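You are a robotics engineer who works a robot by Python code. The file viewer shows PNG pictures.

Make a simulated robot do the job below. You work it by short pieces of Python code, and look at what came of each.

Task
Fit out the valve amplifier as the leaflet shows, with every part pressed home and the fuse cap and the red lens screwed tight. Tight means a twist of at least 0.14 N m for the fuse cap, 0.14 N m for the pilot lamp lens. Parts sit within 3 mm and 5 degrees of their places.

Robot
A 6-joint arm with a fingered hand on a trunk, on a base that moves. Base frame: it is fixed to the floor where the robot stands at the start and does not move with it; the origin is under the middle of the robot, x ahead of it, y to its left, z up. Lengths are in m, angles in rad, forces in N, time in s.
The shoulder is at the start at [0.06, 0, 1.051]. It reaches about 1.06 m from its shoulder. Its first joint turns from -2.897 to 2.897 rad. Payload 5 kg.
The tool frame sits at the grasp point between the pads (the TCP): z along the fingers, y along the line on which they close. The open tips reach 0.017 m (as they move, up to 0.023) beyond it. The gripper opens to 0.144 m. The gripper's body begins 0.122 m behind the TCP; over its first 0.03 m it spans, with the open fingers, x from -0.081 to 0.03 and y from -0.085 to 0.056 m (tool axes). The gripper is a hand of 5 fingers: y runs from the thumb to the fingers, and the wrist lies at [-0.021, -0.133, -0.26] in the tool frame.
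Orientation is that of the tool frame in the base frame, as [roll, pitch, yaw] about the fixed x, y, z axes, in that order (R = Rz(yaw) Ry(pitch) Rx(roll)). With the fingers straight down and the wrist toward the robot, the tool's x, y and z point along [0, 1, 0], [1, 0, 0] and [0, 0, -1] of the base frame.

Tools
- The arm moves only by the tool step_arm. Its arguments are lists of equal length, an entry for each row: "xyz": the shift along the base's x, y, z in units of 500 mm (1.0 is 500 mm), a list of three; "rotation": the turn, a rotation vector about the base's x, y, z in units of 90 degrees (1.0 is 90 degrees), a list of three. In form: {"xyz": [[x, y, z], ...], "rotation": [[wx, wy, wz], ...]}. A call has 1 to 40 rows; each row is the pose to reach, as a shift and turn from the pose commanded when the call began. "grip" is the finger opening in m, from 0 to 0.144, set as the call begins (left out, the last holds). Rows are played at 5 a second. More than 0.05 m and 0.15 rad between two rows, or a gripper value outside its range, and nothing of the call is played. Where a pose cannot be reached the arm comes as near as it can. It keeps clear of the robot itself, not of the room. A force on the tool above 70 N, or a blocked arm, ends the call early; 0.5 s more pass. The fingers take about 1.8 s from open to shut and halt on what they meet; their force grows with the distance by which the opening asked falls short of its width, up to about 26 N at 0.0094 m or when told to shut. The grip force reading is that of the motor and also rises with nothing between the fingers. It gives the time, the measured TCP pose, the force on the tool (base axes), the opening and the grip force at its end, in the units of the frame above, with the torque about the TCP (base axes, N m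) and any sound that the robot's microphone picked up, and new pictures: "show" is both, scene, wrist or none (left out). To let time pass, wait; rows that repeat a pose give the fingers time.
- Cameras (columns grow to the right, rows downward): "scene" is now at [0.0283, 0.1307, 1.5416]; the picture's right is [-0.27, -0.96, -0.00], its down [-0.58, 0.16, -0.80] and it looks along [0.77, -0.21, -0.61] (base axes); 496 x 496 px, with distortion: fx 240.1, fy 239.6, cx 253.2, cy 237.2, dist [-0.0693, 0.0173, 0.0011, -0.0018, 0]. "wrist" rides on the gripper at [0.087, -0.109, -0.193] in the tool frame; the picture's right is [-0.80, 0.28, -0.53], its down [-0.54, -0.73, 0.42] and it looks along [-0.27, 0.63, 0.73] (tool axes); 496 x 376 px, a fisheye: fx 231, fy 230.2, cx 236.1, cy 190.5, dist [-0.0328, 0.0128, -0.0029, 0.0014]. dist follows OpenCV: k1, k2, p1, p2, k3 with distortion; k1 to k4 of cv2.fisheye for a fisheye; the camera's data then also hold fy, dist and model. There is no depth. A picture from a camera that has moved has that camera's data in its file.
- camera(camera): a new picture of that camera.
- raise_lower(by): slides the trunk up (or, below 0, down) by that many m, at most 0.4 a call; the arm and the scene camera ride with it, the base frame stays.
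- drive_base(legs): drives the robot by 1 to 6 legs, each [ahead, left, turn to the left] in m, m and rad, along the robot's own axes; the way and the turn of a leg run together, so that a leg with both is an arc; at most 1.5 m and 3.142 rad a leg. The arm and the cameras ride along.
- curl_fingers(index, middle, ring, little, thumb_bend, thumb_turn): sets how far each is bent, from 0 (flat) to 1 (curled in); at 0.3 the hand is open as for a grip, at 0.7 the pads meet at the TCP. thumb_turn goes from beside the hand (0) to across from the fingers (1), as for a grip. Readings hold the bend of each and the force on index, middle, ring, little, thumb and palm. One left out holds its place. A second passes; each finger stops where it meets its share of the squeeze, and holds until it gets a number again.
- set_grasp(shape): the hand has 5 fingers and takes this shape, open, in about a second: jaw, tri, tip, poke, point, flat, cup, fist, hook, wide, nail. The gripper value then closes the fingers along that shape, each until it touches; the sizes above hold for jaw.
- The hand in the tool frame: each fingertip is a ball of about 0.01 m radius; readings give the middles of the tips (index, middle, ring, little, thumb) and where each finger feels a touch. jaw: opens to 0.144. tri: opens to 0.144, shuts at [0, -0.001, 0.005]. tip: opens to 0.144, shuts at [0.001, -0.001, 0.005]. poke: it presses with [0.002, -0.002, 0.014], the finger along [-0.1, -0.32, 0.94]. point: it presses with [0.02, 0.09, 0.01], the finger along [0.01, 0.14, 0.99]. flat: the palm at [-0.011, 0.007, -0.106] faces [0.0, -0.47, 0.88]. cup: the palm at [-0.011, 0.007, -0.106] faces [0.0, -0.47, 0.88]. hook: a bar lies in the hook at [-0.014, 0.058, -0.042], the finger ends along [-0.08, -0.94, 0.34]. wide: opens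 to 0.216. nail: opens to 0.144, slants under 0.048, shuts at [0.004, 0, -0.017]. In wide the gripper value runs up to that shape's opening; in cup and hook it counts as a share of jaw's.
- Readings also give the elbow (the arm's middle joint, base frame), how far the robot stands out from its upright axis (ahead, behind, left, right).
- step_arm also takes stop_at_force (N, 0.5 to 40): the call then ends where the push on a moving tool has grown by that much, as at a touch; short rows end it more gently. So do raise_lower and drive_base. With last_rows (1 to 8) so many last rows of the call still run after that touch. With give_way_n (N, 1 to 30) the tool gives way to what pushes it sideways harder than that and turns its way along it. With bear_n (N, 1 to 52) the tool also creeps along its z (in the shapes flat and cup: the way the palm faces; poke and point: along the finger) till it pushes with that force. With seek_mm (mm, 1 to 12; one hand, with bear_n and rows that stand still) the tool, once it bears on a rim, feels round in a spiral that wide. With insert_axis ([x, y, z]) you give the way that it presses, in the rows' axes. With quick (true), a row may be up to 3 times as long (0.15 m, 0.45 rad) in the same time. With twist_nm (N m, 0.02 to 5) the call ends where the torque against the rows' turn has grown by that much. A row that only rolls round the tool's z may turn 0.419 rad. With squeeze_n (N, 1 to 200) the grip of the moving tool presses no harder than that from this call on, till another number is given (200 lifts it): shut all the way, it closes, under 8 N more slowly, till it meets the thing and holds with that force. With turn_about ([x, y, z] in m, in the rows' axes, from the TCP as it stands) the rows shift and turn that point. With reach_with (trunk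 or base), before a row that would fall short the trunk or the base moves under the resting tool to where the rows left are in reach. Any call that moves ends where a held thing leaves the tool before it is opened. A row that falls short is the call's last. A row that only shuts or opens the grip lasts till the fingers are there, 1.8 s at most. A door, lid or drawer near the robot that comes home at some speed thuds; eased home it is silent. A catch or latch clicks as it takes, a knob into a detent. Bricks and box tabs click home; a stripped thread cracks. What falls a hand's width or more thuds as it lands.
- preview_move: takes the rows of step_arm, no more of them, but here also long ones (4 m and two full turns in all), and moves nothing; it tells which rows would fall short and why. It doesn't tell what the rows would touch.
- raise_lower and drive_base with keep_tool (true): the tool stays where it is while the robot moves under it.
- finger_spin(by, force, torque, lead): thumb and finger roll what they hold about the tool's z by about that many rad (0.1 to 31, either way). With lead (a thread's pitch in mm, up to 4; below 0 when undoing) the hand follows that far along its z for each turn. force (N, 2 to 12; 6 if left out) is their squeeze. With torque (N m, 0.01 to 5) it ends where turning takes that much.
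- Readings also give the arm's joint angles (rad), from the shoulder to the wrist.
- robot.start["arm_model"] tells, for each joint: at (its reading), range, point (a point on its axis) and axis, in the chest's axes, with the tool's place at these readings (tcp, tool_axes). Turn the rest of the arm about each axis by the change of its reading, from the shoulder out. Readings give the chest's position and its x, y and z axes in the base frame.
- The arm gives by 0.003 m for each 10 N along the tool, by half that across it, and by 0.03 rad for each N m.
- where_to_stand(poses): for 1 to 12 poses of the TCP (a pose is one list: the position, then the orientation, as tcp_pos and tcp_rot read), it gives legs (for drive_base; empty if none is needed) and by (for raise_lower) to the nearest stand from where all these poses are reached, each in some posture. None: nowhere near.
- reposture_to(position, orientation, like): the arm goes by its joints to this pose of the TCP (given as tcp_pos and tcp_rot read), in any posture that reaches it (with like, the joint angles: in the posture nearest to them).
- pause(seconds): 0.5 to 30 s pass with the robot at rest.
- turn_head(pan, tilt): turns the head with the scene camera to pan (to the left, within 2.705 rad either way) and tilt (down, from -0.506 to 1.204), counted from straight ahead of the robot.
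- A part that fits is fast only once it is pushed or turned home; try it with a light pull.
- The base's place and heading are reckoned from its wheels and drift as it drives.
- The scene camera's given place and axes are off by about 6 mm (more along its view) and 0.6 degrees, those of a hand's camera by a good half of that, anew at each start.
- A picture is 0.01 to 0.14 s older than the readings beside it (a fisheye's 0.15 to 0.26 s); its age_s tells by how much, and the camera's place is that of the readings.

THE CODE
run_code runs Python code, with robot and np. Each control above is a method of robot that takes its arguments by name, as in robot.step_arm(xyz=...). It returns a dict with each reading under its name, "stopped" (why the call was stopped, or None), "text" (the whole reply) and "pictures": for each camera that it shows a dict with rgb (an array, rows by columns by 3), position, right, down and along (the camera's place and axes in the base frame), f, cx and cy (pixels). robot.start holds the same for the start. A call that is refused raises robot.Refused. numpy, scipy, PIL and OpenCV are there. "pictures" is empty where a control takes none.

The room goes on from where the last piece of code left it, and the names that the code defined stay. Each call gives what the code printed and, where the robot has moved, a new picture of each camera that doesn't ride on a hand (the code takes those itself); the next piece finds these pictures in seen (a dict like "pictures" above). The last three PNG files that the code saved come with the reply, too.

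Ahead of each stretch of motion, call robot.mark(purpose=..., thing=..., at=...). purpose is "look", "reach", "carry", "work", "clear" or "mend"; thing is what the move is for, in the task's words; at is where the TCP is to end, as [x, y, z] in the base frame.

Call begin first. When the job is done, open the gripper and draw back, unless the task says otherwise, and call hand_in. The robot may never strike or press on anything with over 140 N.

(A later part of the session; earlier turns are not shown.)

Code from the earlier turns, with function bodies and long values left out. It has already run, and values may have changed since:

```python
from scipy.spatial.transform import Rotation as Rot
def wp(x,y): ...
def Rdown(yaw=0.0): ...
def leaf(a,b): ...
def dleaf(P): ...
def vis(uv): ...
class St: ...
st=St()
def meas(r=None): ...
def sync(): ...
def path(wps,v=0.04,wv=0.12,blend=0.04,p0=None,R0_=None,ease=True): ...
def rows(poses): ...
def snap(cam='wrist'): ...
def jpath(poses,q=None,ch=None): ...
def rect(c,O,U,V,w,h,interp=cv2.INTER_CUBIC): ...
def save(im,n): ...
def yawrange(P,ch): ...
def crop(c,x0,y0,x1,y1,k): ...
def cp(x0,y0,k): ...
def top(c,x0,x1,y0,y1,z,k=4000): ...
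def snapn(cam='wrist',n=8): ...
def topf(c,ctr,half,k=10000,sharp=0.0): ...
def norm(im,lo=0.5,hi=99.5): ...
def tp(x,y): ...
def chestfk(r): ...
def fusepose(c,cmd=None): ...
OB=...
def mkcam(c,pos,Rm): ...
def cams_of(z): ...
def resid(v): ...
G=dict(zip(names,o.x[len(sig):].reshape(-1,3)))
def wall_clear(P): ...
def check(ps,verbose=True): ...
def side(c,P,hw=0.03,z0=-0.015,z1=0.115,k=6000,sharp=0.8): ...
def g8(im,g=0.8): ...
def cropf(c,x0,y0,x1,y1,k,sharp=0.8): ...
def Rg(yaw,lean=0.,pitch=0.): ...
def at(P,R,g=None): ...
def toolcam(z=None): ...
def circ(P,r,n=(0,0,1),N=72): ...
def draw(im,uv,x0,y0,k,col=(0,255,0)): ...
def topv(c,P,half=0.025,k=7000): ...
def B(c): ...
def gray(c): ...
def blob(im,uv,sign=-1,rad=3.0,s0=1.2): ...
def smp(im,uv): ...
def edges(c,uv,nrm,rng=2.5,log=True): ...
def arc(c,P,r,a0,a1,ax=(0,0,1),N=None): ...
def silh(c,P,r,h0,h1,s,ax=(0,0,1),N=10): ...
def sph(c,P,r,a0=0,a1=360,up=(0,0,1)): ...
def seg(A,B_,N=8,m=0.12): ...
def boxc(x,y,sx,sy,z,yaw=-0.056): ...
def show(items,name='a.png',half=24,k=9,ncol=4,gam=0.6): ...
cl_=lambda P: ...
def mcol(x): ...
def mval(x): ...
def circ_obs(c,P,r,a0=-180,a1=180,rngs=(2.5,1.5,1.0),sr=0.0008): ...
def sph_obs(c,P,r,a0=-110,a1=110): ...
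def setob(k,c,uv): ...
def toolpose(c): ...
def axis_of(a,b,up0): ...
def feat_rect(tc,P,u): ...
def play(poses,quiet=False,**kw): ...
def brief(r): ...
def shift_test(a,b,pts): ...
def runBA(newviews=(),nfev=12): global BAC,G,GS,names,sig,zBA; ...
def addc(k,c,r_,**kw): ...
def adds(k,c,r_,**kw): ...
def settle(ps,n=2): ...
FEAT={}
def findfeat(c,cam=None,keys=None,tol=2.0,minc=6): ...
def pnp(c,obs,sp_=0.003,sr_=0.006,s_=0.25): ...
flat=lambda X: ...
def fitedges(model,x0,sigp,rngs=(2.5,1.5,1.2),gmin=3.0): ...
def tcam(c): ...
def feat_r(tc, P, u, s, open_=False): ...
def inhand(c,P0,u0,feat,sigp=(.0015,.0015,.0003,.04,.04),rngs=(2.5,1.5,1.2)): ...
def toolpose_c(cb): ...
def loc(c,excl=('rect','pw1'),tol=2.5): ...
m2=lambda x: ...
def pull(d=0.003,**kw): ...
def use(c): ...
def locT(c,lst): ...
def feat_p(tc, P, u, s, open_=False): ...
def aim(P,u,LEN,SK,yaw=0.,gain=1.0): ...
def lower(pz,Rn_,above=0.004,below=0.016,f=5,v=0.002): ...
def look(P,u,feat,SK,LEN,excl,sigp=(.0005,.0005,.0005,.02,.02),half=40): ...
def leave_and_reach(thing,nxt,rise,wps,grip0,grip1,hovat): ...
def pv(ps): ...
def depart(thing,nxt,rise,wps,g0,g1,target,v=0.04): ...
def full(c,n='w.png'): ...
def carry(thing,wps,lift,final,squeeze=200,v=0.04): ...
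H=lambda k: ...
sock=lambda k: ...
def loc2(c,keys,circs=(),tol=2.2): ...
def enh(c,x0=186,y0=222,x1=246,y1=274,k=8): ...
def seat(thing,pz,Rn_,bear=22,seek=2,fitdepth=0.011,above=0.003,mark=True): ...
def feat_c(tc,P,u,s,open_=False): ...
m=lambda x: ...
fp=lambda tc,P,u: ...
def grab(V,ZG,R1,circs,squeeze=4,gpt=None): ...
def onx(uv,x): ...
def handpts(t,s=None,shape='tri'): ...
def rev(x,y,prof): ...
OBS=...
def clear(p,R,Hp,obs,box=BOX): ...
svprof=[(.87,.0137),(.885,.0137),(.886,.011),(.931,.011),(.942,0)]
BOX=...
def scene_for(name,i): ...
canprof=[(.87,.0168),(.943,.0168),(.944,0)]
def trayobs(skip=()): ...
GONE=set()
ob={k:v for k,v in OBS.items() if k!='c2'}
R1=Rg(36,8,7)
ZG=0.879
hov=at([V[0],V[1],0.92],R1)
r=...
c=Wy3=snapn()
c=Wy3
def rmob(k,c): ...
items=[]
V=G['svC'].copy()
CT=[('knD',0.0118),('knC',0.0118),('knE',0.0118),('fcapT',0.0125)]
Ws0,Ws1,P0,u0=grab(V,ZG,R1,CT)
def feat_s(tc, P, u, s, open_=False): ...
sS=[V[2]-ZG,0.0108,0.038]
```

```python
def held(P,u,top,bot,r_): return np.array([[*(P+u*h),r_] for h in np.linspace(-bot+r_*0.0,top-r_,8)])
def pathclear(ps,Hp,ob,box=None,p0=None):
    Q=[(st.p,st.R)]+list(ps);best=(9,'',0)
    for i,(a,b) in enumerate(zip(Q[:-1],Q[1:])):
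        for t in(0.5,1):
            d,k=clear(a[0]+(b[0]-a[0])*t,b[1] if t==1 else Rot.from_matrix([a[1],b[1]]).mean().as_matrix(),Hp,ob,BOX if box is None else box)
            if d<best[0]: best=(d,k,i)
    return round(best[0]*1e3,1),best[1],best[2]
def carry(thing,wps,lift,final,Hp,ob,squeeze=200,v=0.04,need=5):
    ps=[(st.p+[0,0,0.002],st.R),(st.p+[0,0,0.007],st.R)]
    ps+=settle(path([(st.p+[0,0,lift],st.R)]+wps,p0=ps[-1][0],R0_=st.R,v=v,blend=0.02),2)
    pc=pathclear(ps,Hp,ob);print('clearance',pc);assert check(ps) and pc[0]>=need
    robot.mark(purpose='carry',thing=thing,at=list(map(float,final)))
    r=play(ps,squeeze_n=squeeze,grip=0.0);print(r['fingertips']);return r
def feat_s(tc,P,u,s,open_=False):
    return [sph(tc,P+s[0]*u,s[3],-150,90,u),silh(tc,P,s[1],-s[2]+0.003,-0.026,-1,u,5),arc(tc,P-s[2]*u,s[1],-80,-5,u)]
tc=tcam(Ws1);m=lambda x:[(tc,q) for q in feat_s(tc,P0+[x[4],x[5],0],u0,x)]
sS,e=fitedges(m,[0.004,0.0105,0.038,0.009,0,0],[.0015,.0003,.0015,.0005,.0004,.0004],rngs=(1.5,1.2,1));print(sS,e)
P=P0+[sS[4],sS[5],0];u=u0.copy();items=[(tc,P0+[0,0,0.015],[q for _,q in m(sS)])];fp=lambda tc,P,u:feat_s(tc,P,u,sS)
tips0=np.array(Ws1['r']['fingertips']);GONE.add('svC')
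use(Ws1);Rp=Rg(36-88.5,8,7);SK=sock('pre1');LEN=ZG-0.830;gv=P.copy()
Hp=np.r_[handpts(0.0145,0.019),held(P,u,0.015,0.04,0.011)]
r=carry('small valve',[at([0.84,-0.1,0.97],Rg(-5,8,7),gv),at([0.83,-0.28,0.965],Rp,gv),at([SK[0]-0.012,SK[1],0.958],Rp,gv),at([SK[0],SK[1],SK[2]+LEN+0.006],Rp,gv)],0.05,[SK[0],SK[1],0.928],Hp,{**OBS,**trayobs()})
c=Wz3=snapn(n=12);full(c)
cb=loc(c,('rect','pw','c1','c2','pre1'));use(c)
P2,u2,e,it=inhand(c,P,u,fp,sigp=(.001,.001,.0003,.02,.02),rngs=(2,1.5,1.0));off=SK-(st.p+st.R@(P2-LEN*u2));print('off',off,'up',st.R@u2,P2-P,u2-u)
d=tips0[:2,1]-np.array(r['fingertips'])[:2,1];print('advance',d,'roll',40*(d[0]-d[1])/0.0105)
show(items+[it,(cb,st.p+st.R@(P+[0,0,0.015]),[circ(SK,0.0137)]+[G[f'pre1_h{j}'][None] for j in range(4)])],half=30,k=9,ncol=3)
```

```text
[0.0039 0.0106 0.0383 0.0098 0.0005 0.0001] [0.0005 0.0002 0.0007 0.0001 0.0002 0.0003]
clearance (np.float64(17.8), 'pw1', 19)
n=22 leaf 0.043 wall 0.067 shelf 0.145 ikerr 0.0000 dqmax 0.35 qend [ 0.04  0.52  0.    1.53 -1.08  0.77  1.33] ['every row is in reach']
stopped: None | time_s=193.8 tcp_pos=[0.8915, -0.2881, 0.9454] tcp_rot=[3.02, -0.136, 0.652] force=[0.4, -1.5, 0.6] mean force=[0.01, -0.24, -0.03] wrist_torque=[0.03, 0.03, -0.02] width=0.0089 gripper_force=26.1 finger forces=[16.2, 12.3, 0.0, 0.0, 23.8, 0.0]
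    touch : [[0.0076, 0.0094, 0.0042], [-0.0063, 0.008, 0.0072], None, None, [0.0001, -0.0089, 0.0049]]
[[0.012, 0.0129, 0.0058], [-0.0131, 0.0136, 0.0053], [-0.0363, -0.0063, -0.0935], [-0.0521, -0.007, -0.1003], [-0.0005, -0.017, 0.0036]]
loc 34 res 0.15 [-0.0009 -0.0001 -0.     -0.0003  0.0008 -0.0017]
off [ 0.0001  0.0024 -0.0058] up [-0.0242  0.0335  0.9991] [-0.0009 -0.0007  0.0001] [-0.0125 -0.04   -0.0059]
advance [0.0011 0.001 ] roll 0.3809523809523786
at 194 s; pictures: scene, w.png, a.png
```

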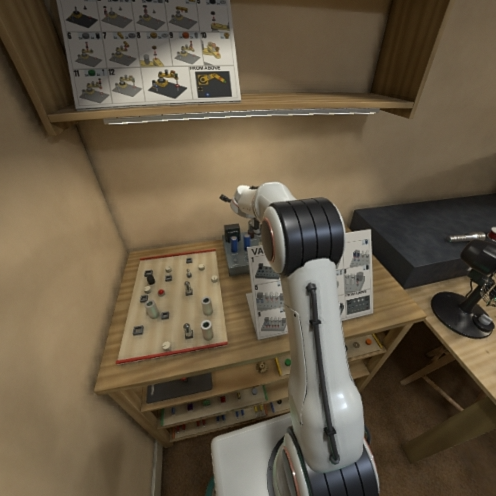

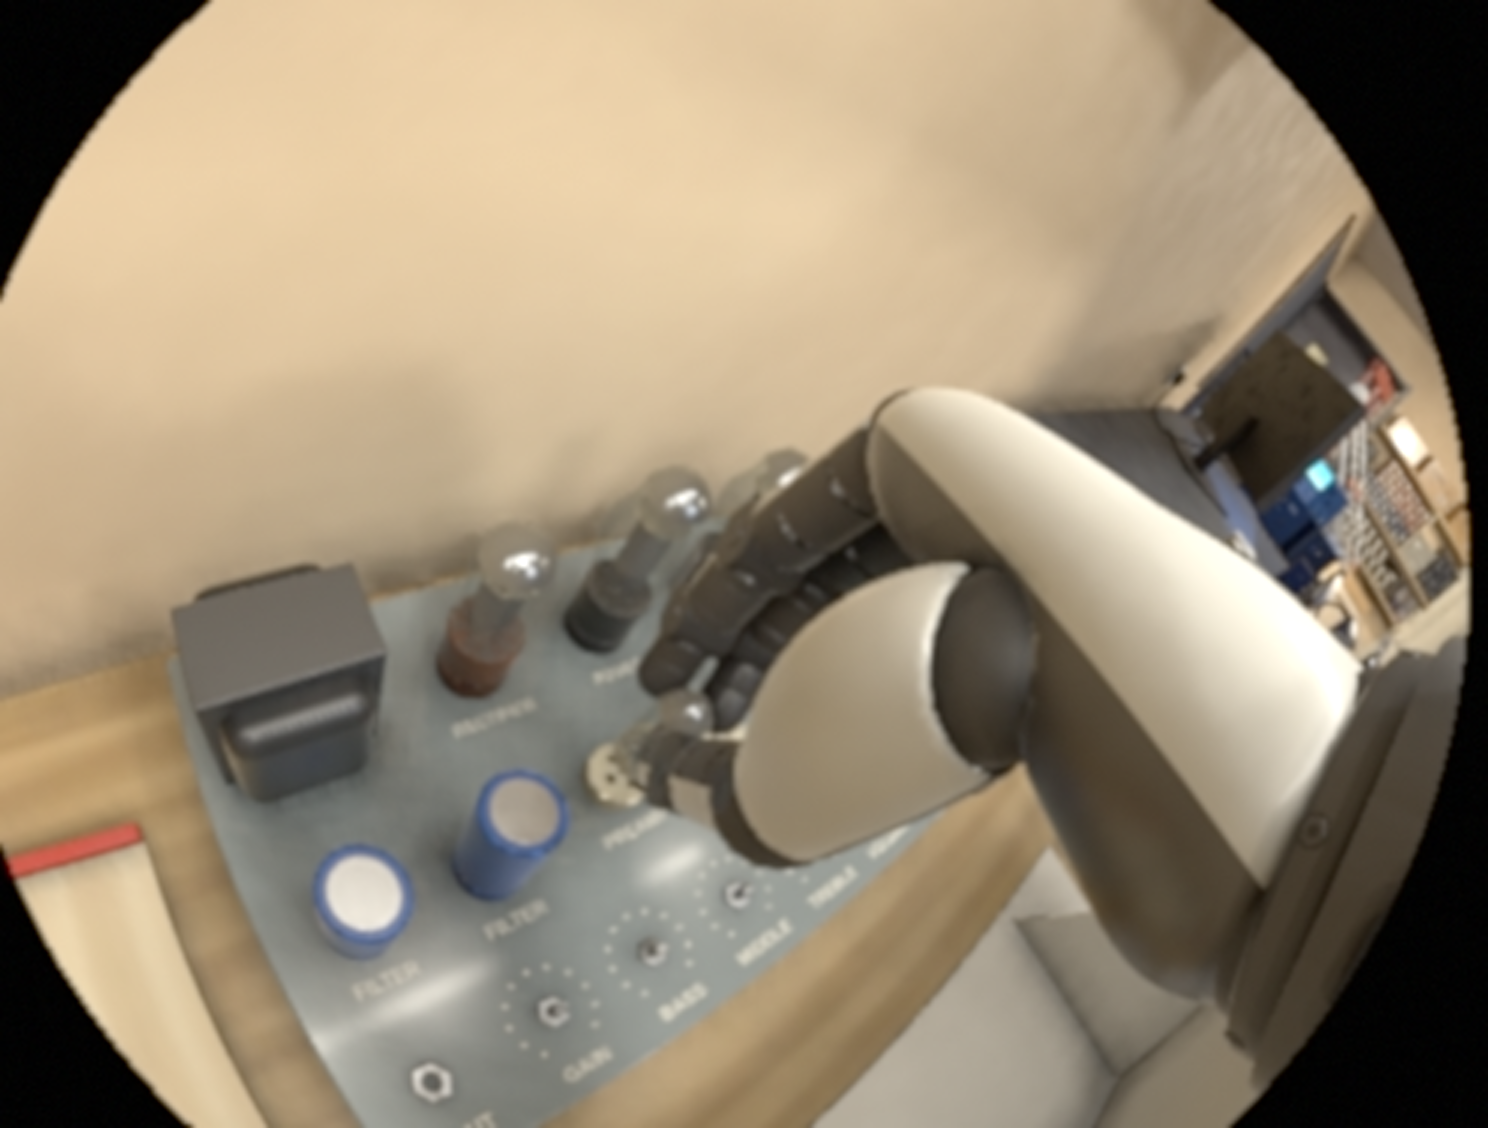

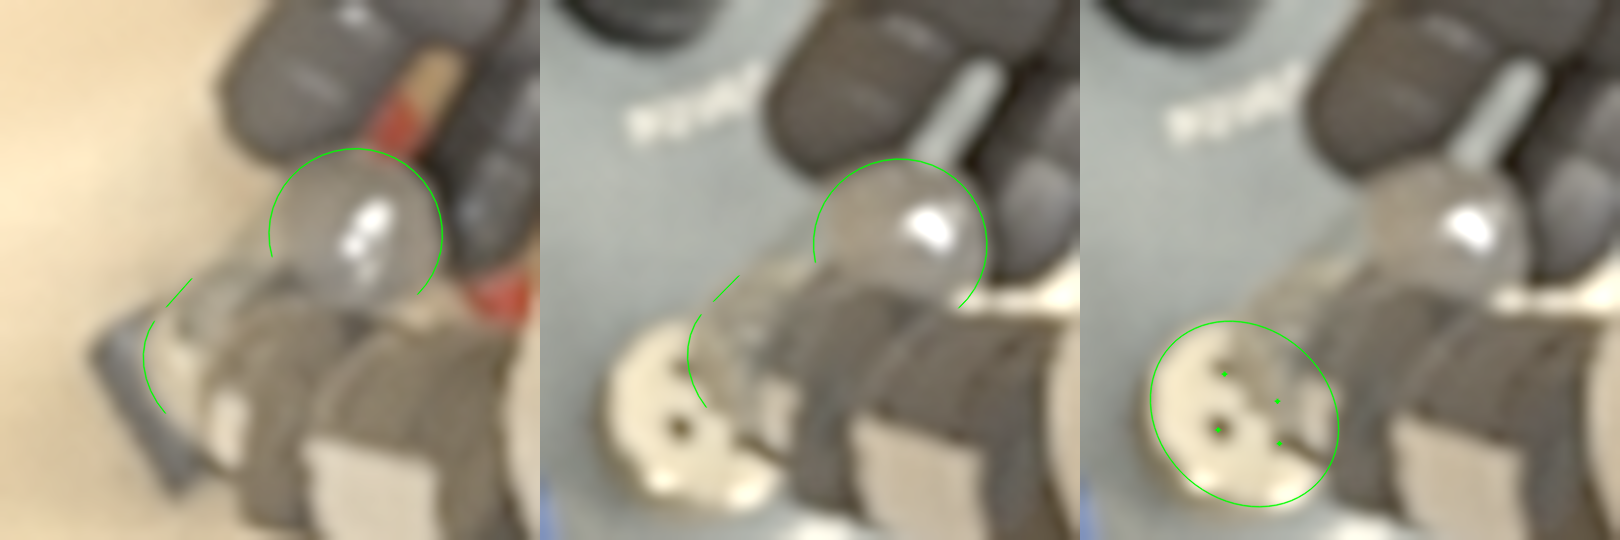

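```python
P,u=P2,u2
pz,Rn_=aim(P,u,LEN,SK,yaw=0.3,gain=0.75);print(clear(pz-[0,0,0.011],Rn_,handpts(0.0135,0.017),OBS,BOX))
r=seat('small valve',pz,Rn_,seek=2.5)
c=snapn(n=12);show([(B(c),SK+[0,0,0.025],[circ(SK,0.0137)])],half=50,k=7)
```

```text
(np.float64(0.012801050724859663), 'pw1')
stopped: stopped in row 7: the force on the tool changed by as much as was asked; the commanded pose now lies on the row's line, as far along as the tool got | time_s=195.8 tcp_pos=[0.8935, -0.2857, 0.9386] tcp_rot=[3.044, -0.14, 0.654] force=[0.4, 0.6, 0.8] wrist_torque=[0.0, -0.02, 0.01] width=0.0086 gripper_force=26.2 finger forces=[14.7, 11.3, 0.0, 0.0, 24.0, 0.1]
    touch : [[0.0084, 0.0084, 0.004], [-0.0059, 0.0077, 0.0071], None, None, [0.0003, -0.0086, 0.0044]]
depth mm 0.7 side [2.4 0.5]
stopped: None | time_s=212.6 tcp_pos=[0.8939, -0.2865, 0.9401] tcp_rot=[3.046, -0.138, 0.655] force=[-0.5, 1.6, 4.8] mean force=[-0.08, 0.0, 3.92] wrist_torque=[0.03, 0.0, 0.0] width=0.0077 gripper_force=26.0 finger forces=[19.3, 11.2, 0.0, 0.0, 24.0, 0.1]
    touch : [[0.0088, 0.0078, 0.0045], [-0.0066, 0.0075, 0.0072], None, None, [0.0009, -0.0098, 0.0049]]
    the tool went since the first touch : [0.0007, -0.0007, 0.0002]
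took 16.8 depth -0.8 turn [-0.1 -0.2  0.2]
at 213 s; pictures: scene, a.png
```

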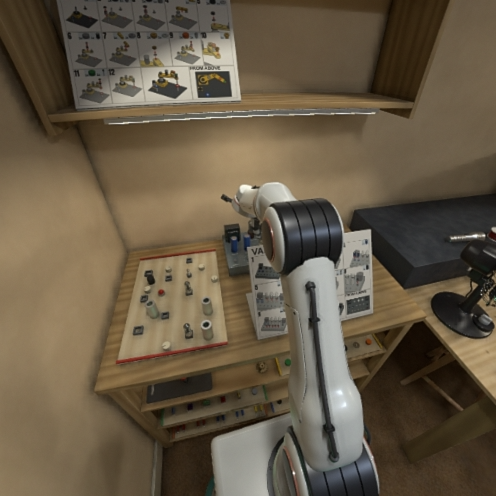

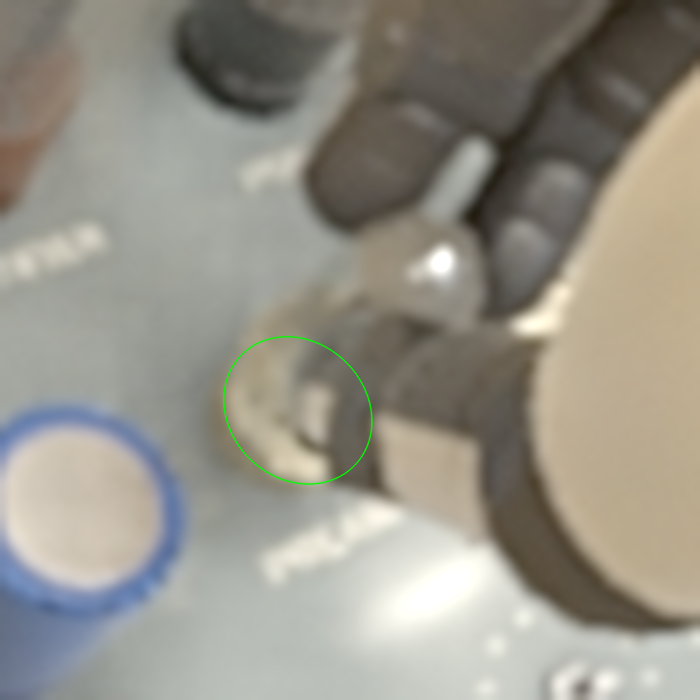

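```python
EX=('rect','pw','c1','c2','pre1','pre2','pre3')
def meas_part(c,P,u,fp,SK,LEN,key,sigp=(.0007,.0007,.0004,.02,.02),rngs=(2,1.5,1.0),r_=0.0137,EXc=None):
    cb=loc(c,EXc or EX);use(c)
    P2,u2,e,it=inhand(c,P,u,fp,sigp=sigp,rngs=rngs);off=SK-(st.p+st.R@(P2-LEN*u2));print('off mm',(off*1e3).round(1),'up',(st.R@u2).round(3),'moved in hand',((P2-P)*1e3).round(1),(u2-u).round(3))
    show([it,(cb,st.p+st.R@(P+[0,0,0.015]),[circ(SK,r_)]+[G[k][None] for k in FEAT if k.startswith(key+'_')]),(tcam(c),P+[0,0,0.015],[])],half=30,k=9,ncol=3)
    return P2,u2,off
P2,u2,off=meas_part(c,P,u,fp,SK,LEN,'pre1');print(st.r['fingertips'])
```

```text
loc 34 res 0.13 [-0.0001  0.0004 -0.0012  0.001   0.     -0.0009]
off mm [-4.1 -2.1  1. ] up [-0.036 -0.015  0.999] moved in hand [ 0.6 -0.2  0. ] [-0.035  0.004 -0.004]
[[0.0136, 0.0136, 0.0051], [-0.0123, 0.0124, 0.0061], [-0.0363, -0.0063, -0.0935], [-0.0521, -0.007, -0.1003], [0.0008, -0.0174, 0.0044]]
at 213 s; pictures: a.png
```

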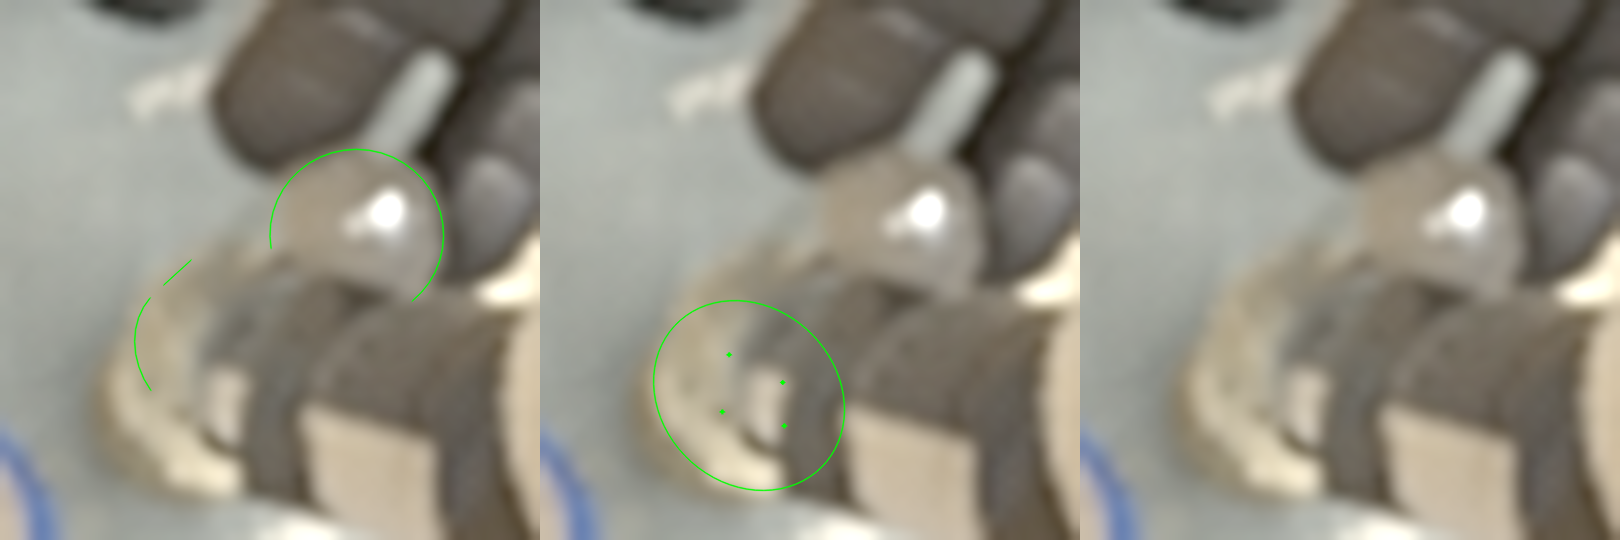

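```python
P,u=P2,u2
pz,Rn_=aim(P,u,LEN,SK,gain=0.8)
r=play(settle([(st.p+[0,0,0.004],st.R),((st.p+pz)/2+[0,0,0.004],Rn_),(pz+[0,0,0.0035],Rn_)],2))
c=snapn(n=12);P2,u2,off=meas_part(c,P,u,fp,SK,LEN,'pre1')
```

```text
stopped: None | time_s=213.7 tcp_pos=[0.8914, -0.2887, 0.9415] tcp_rot=[3.054, -0.103, 0.653] force=[-0.6, 0.2, -0.5] mean force=[-0.03, 0.42, -0.15] wrist_torque=[-0.01, 0.01, 0.01] width=0.0077 gripper_force=25.6 finger forces=[18.9, 11.0, 0.0, 0.0, 22.8, 0.0]
    touch : [[0.0091, 0.008, 0.0041], [-0.0068, 0.0067, 0.0073], None, None, [0.0009, -0.0097, 0.0043]]
loc 33 res 0.16 [-0.0006  0.0003 -0.0006  0.0002  0.0004 -0.0017]
off mm [-0.1  1.  -1.4] up [-0.028  0.011  1.   ] moved in hand [ 0.3 -0.2  0.1] [-0.013 -0.022 -0.003]
at 214 s; pictures: scene, a.png
```

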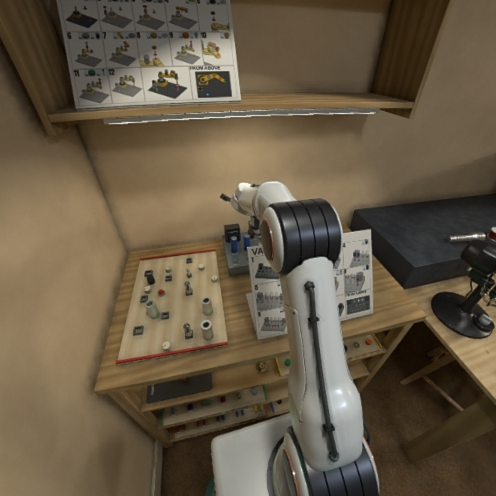

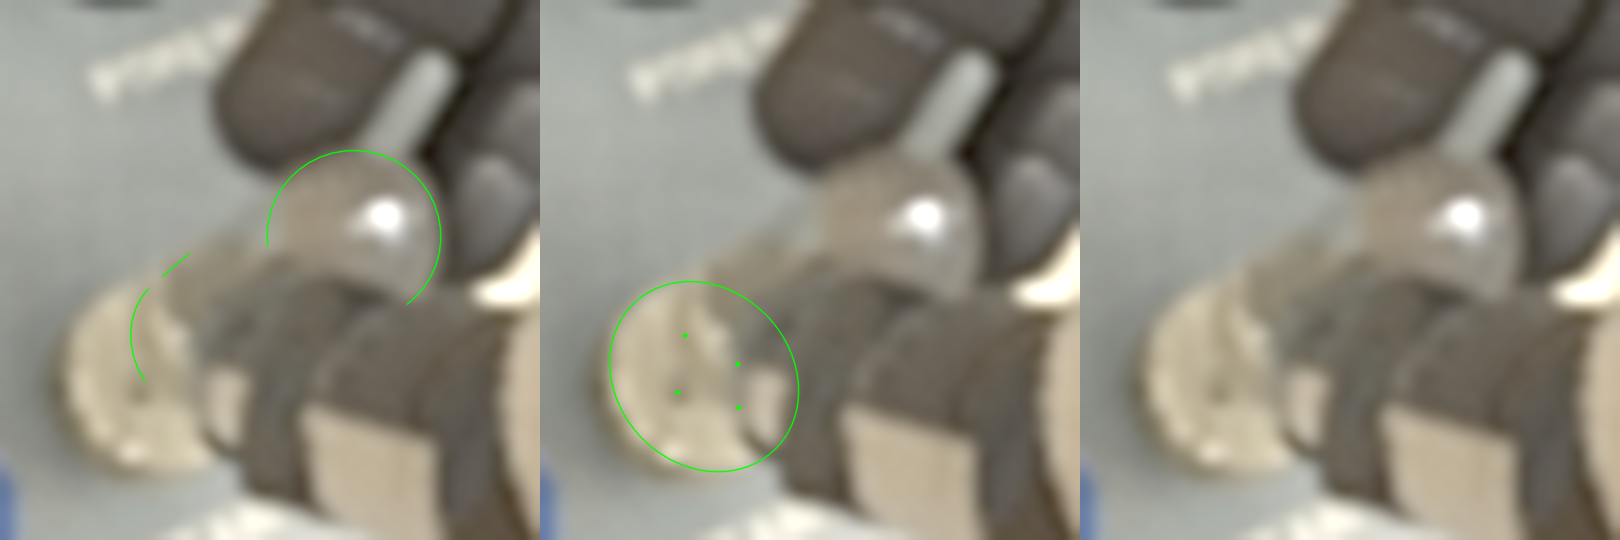

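```python
import inspect
c=snapn()
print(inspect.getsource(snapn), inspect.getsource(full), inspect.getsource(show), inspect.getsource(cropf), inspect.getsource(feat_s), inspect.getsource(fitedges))
full(c)
P3,u3,off=meas_part(c,P2,u2,fp,SK,LEN,'pre1',r_=0.011)
```

```text
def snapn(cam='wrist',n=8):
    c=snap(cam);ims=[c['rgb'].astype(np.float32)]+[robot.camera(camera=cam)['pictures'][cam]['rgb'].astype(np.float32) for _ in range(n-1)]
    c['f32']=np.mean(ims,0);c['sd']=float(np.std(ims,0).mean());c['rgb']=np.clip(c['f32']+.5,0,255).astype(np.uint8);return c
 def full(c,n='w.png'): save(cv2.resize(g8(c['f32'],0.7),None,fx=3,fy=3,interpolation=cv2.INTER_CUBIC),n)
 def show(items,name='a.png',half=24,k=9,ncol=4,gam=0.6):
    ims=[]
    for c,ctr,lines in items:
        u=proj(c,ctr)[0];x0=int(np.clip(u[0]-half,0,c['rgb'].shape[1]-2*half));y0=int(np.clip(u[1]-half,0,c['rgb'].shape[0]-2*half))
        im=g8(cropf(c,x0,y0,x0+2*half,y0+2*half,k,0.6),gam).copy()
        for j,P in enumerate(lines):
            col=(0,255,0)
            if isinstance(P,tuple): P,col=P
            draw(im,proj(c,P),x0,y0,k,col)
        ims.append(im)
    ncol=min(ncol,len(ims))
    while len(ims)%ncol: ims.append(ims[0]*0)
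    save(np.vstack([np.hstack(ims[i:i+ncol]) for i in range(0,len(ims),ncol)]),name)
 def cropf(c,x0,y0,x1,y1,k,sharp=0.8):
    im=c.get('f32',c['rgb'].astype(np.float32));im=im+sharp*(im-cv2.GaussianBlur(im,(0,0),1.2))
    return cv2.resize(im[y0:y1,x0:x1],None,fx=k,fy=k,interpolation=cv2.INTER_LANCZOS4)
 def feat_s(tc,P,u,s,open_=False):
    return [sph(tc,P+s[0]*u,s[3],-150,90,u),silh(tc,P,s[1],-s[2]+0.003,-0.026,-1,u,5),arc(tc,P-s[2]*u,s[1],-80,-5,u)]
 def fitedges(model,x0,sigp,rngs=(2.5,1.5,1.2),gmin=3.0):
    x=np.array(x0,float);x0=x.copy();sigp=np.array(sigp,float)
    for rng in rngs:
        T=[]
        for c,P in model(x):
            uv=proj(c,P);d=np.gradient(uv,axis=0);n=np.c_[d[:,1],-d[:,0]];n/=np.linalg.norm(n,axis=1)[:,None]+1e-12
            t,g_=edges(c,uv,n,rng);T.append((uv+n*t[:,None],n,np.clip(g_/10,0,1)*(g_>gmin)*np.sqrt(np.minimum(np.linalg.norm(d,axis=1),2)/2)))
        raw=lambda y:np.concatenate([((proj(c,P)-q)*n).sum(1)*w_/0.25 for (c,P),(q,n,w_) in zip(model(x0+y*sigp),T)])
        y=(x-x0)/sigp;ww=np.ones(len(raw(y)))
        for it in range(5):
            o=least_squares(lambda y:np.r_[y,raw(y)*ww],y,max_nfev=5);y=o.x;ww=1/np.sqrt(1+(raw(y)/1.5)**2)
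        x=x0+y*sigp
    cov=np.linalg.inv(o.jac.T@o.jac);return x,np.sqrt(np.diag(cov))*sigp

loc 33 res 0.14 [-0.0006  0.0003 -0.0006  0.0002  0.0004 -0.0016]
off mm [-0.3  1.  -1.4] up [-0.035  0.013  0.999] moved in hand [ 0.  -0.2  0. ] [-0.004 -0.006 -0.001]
at 214 s; pictures: w.png, a.png
```

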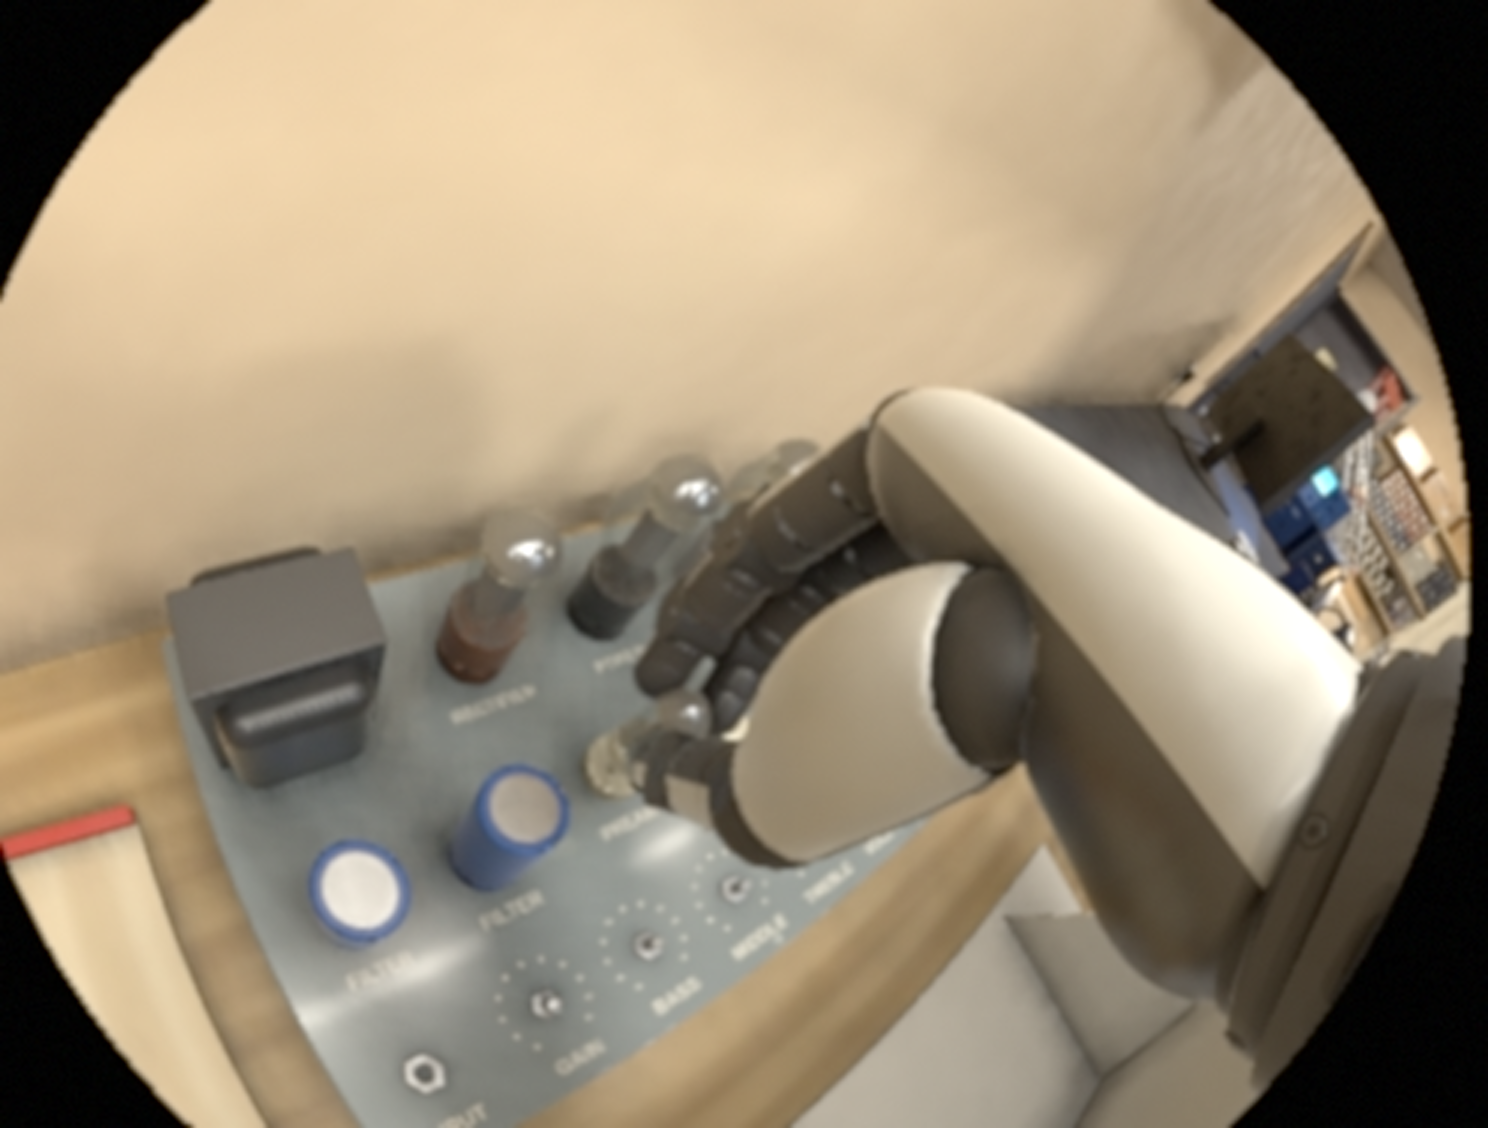

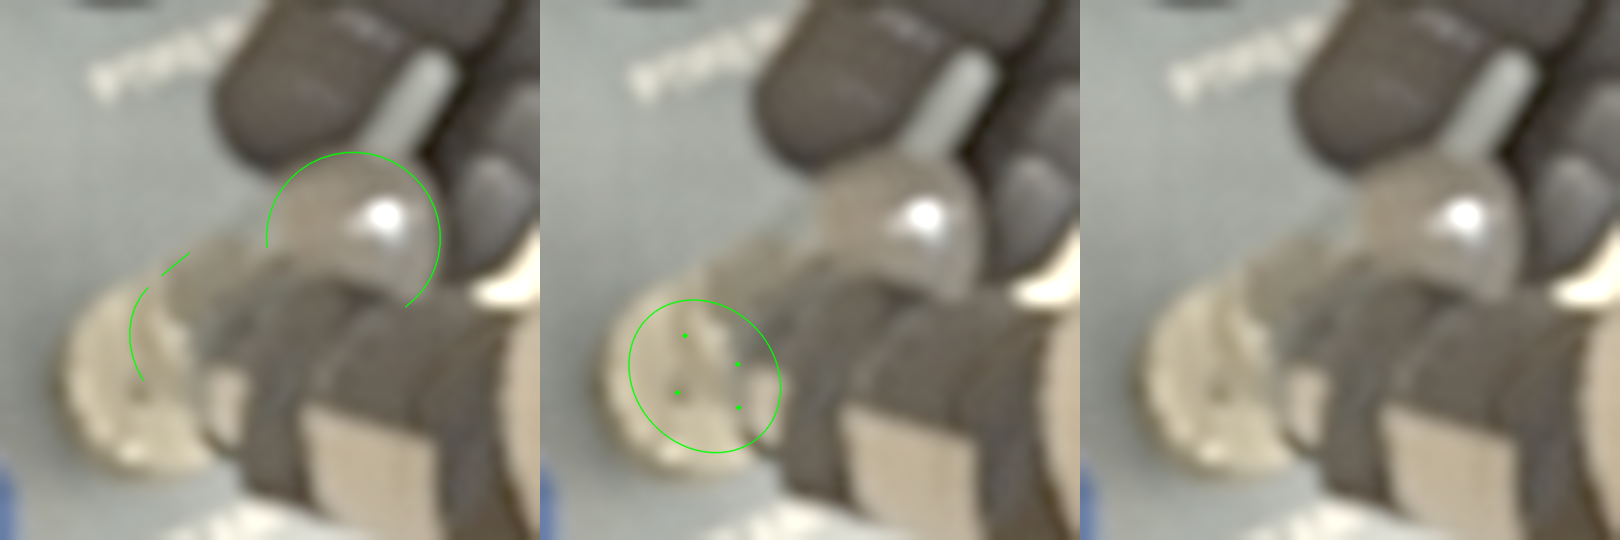

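```python
P,u=P2,u2
pz,Rn_=aim(P,u,LEN,SK,yaw=-2.5,gain=0.6)
print(pz,st.p)
r=seat('small valve',pz,Rn_,above=0.001,seek=3,mark=True)
print(r['text'])
c=snapn();P3,u3,off=meas_part(c,P,u,fp,SK,LEN,'pre1',r_=0.011)
```

```text
[ 0.8906 -0.2871  0.9394] [ 0.8898 -0.2878  0.9408]
stopped: stopped in row 7: the force on the tool changed by as much as was asked; the commanded pose now lies on the row's line, as far along as the tool got | time_s=215.7 tcp_pos=[0.891, -0.2868, 0.9372] tcp_rot=[3.07, -0.1, 0.609] force=[0.5, -0.7, -0.4] wrist_torque=[-0.06, 0.03, -0.1] width=0.0081 gripper_force=25.7 finger forces=[17.5, 10.9, 0.0, 0.0, 23.2, 0.1]
    touch : [[0.0077, 0.0082, 0.0044], [-0.0078, 0.0071, 0.0079], None, None, [-0.0003, -0.0095, 0.0044]]
depth mm 2.2 side [0.4 0.3]
stopped: stopped in row 3: it sank and bears again, or is held from two sides; the commanded pose is now the measured one | time_s=219.6 tcp_pos=[0.8913, -0.2885, 0.9282] tcp_rot=[3.094, -0.101, 0.583] force=[-3.6, -1.2, 5.0] mean force=[-0.97, -0.17, 7.82] wrist_torque=[-0.09, 0.06, 0.0] width=0.0082 gripper_force=26.4 finger forces=[14.4, 18.3, 0.1, 0.0, 24.4, 0.0]
    touch : [[0.0091, 0.0083, 0.0056], [-0.0075, 0.008, 0.0107], None, None, [0.0007, -0.0087, 0.005]]
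    the tool went since the first touch : [0.0, -0.0008, -0.0076]
    heard : snap
took 3.9 depth 11.2 turn [ 1.4  0.4 -1.2]
time_s: 219.6
tcp_pos: [0.8913, -0.2885, 0.9282]
tcp_rot: [3.094, -0.101, 0.583]
force: [-3.6, -1.2, 5.0]
mean force: [-0.97, -0.17, 7.82]
wrist_torque: [-0.09, 0.06, 0.0]
width: 0.0082
gripper_force: 26.4
shape: tri
bend: [0.68, 0.69, 1.0, 1.0, 0.66, 1.0]
finger forces: [14.4, 18.3, 0.1, 0.0, 24.4, 0.0]
fingertips: [[0.0137, 0.0125, 0.0052], [-0.0118, 0.0119, 0.0048], [-0.0363, -0.0063, -0.0935], [-0.0521, -0.007, -0.1003], [0.0013, -0.017, 0.0037]]
touch: [[0.0091, 0.0083, 0.0056], [-0.0075, 0.008, 0.0107], -, -, [0.0007, -0.0087, 0.005]]
joint angles: [0.042, 0.6, 0.0, 1.417, -0.99, 0.887, 1.218]
elbow: [0.3831, -0.1788, 1.32]
joints allow a turn about the tool's z of: [1.047, -0.524]
the tool went since the first touch: [0.0, -0.0008, -0.0076]
trunk travel left (down, up): [-0.46, 0.13]
robot x, y, heading: [0.0904, -0.1681, 0.001]
stands out: [0.848, 0.319, 0.319, 0.319]
chest position: [0.0938, -0.169, 1.05]
chest axes: [[1.0, 0.0025, -0.001], [-0.0025, 1.0, -0.0002], [0.001, 0.0002, 1.0]]
head pan, tilt: [-0.272, 0.651]
heard: snap
stopped in row 3: it sank and bears again, or is held from two sides; the commanded pose is now the measured one
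loc 28 res 0.08 [-0.0003  0.0005 -0.0007  0.0006  0.0002 -0.0012]
off mm [ 1.2 -2.5 11.8] up [ 0.034 -0.073  0.997] moved in hand [ 0.4  1.  -0.3] [0.002 0.064 0.006]
at 220 s; pictures: scene, a.png
```

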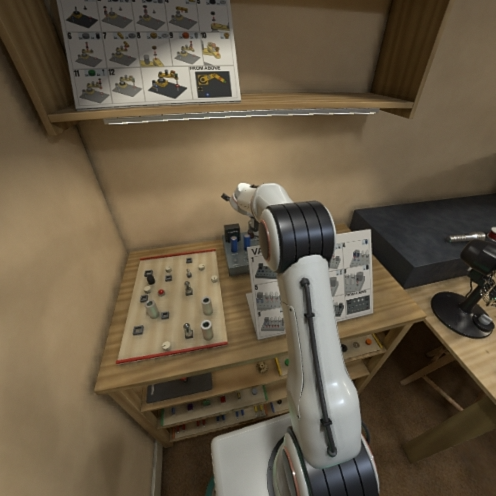

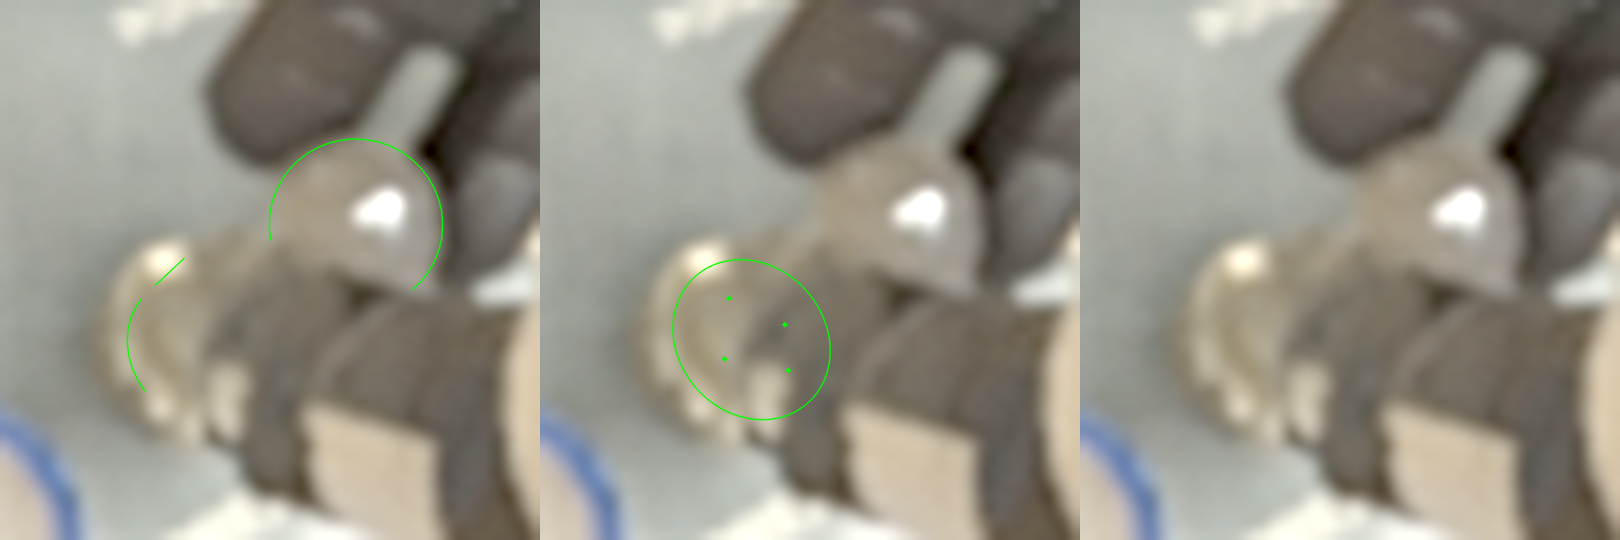

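```python
print('seated yaw etc', Rot.from_matrix(st.R@Rdown(0).T).as_euler('ZXY',degrees=True), 'pick was', 36)
r=pull(0.0035)
print(CT, list(OBS), BOX, svprof, canprof)
```

```text
seated yaw etc [-56.6628   5.7977  -2.6854] pick was 36
pull None [0.8914, -0.2884, 0.9284] [-2.63, -0.34, -0.37] [-2.4, -1.0, -0.3] None
[('knD', 0.0118), ('knC', 0.0118), ('knE', 0.0118), ('fcapT', 0.0125)] ['rect', 'pw1', 'pw2', 'c1', 'c2'] {'trR': ((0.94, -0.498, 0.87), (0.972, -0.431, 0.942)), 'buR': ((0.926, -0.49, 0.87), (0.985, -0.439, 0.934)), 'trL': ((0.951, -0.206, 0.87), (0.983, -0.139, 0.942)), 'buL': ((0.937, -0.198, 0.87), (0.995, -0.147, 0.934))} [(0.87, 0.0137), (0.885, 0.0137), (0.886, 0.011), (0.931, 0.011), (0.942, 0)] [(0.87, 0.0168), (0.943, 0.0168), (0.944, 0)]
at 221 s; pictures: scene
```

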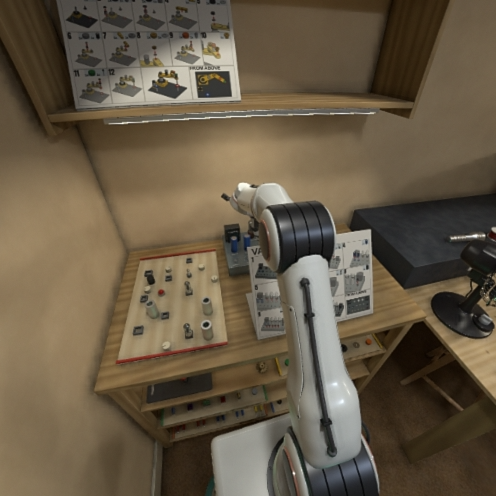

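```python
r=pull(0.0015)
for i,kk in((1,'pre2'),(2,'pre3')):
    ob=scene_for('valve',i)
    for yaw in(-66,-63,-60,-57,-54,-51,-48):
        R_=Rg(yaw,6,3);p_,_=at(sock(kk)+[0,0,0.038],R_)
        print(kk,yaw,[ (round(clear(p_,R_,handpts(t,t+0.003),ob)[0]*1e3,1),clear(p_,R_,handpts(t,t+0.003),ob)[1]) for t in(0.013,0.023)])
```

```text
pull None [0.8909, -0.2888, 0.9285] [-1.92, -1.41, -6.01] [-1.9, -1.3, -6.3] None
pre2 -66 [(np.float64(13.8), 'pre1'), (np.float64(8.9), 'pre1')]
pre2 -63 [(np.float64(15.0), 'pw2'), (np.float64(9.1), 'pw2')]
pre2 -60 [(np.float64(14.3), 'pw2'), (np.float64(7.9), 'pw2')]
pre2 -57 [(np.float64(13.7), 'pw2'), (np.float64(6.9), 'pw2')]
pre2 -54 [(np.float64(13.3), 'pw2'), (np.float64(6.1), 'pw2')]
pre2 -51 [(np.float64(13.0), 'pw2'), (np.float64(5.5), 'pw2')]
pre2 -48 [(np.float64(12.8), 'pw2'), (np.float64(5.2), 'pw2')]
pre3 -66 [(np.float64(5.7), 'trR'), (np.float64(-0.7), 'trR')]
pre3 -63 [(np.float64(5.3), 'trR'), (np.float64(-2.0), 'trR')]
pre3 -60 [(np.float64(5.2), 'trR'), (np.float64(-2.8), 'trR')]
pre3 -57 [(np.float64(5.4), 'trR'), (np.float64(-3.0), 'trR')]
pre3 -54 [(np.float64(5.8), 'trR'), (np.float64(-2.7), 'trR')]
pre3 -51 [(np.float64(6.4), 'trR'), (np.float64(-1.7), 'trR')]
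pre3 -48 [(np.float64(7.3), 'trR'), (np.float64(-0.4), 'trR')]
at 221 s; pictures: scene
```

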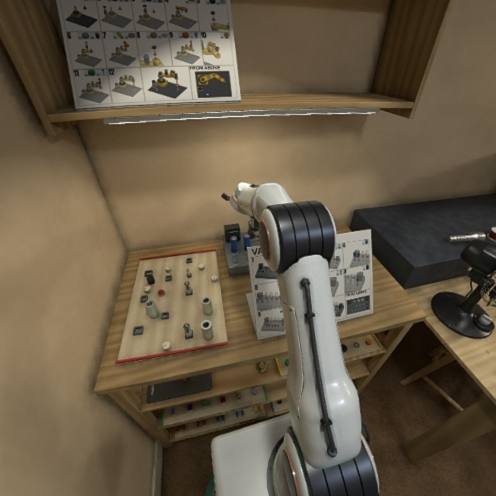

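```python
sync()
V=G['svA'].copy();R1=Rg(31,8,7);hv=at([V[0],V[1],0.92],R1)
wps=[(np.array([0.84,-0.22,0.995]),Rg(-35,7,5)),(np.array([0.66,-0.03,0.985]),Rg(15,8,7)),(hv[0]+[0,0,0.02],R1),hv]
ps=settle(path([(st.p+[0,0,0.055],st.R)]+wps,v=0.04,blend=0.022),2)
ob=dict(OBS);ob.update(trayobs())
print(pathclear(ps,handpts(0.028,0.031),ob),check(ps))
print([ (k,round(clear(*at([V[0],V[1],0.879],R1),handpts(0.028,0.031),{k:v},{})[0]*1e3)) for k,v in trayobs().items()])
```

```text
n=20 leaf 0.013 wall 0.096 shelf 0.104 ikerr 0.0000 dqmax 0.32 qend [-0.27 -0.16  0.    2.47  1.14  0.35 -1.4 ] ['every row is in reach']
(np.float64(3.4), 'pw1', 0) False
[('canA', 9), ('canB', 33), ('canC2', 81), ('svA', 9), ('svB', 103), ('knA', 51), ('knB', 174), ('knC', 236), ('knD', 198), ('knE', 250), ('fcap', 224), ('fuse', 199), ('lens', 154)]
at 221 s; pictures: scene
```

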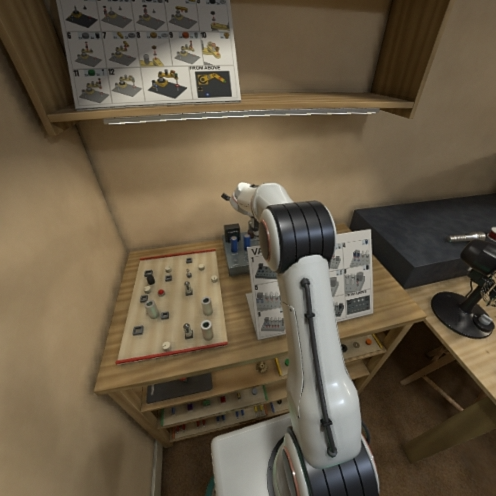

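```python
for yaw in(22,25,28,31):
  for lean,pitch in((8,7),(6,4),(4,4)):
    R1=Rg(yaw,lean,pitch)
    print(yaw,lean,pitch,round(clear(*at([V[0],V[1],0.879],R1),handpts(0.028,0.029),trayobs(('svA',)),{})[0]*1e3))
R1=Rg(27,7,5);hv=at([V[0],V[1],0.92],R1)
for w1,w2 in((((0.85,-0.20,0.995),-35),((0.70,0.02,0.985),5)),(((0.85,-0.18,0.995),-35),((0.72,0.03,0.985),0)),(((0.86,-0.16,0.995),-35),((0.72,0.04,0.975),5))):
    wps=[(np.array(w1[0]),Rg(w1[1],7,5)),(np.array(w2[0]),Rg(w2[1],7,5)),(hv[0]+[0.01,0,0.025],R1),hv]
    ps=settle(path([(st.p+[0,0,0.055],st.R)]+wps,v=0.04,blend=0.022),2)
    print(pathclear(ps,handpts(0.023,0.025),ob),check(ps))
```

```text
22 8 7 17
22 6 4 17
22 4 4 18
25 8 7 14
25 6 4 15
25 4 4 15
28 8 7 12
28 6 4 12
28 4 4 13
31 8 7 9
31 6 4 10
31 4 4 11
n=20 leaf 0.054 wall 0.096 shelf 0.103 ikerr 0.0000 dqmax 0.38 qend [-0.32 -0.17  0.    2.45  0.88  0.27 -1.03] ['every row is in reach']
(np.float64(6.1), 'pw1', 0) True
n=20 leaf 0.064 wall 0.096 shelf 0.103 ikerr 0.0000 dqmax 0.44 qend [-0.32 -0.17  0.    2.45  0.88  0.27 -1.03] ['every row is in reach']
(np.float64(6.1), 'pw1', 0) True
n=20 leaf 0.072 wall 0.096 shelf 0.103 ikerr 0.0000 dqmax 0.38 qend [-0.32 -0.17  0.    2.45  0.88  0.27 -1.03] ['every row is in reach']
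(np.float64(6.1), 'pw1', 0) True
at 221 s; pictures: scene
```

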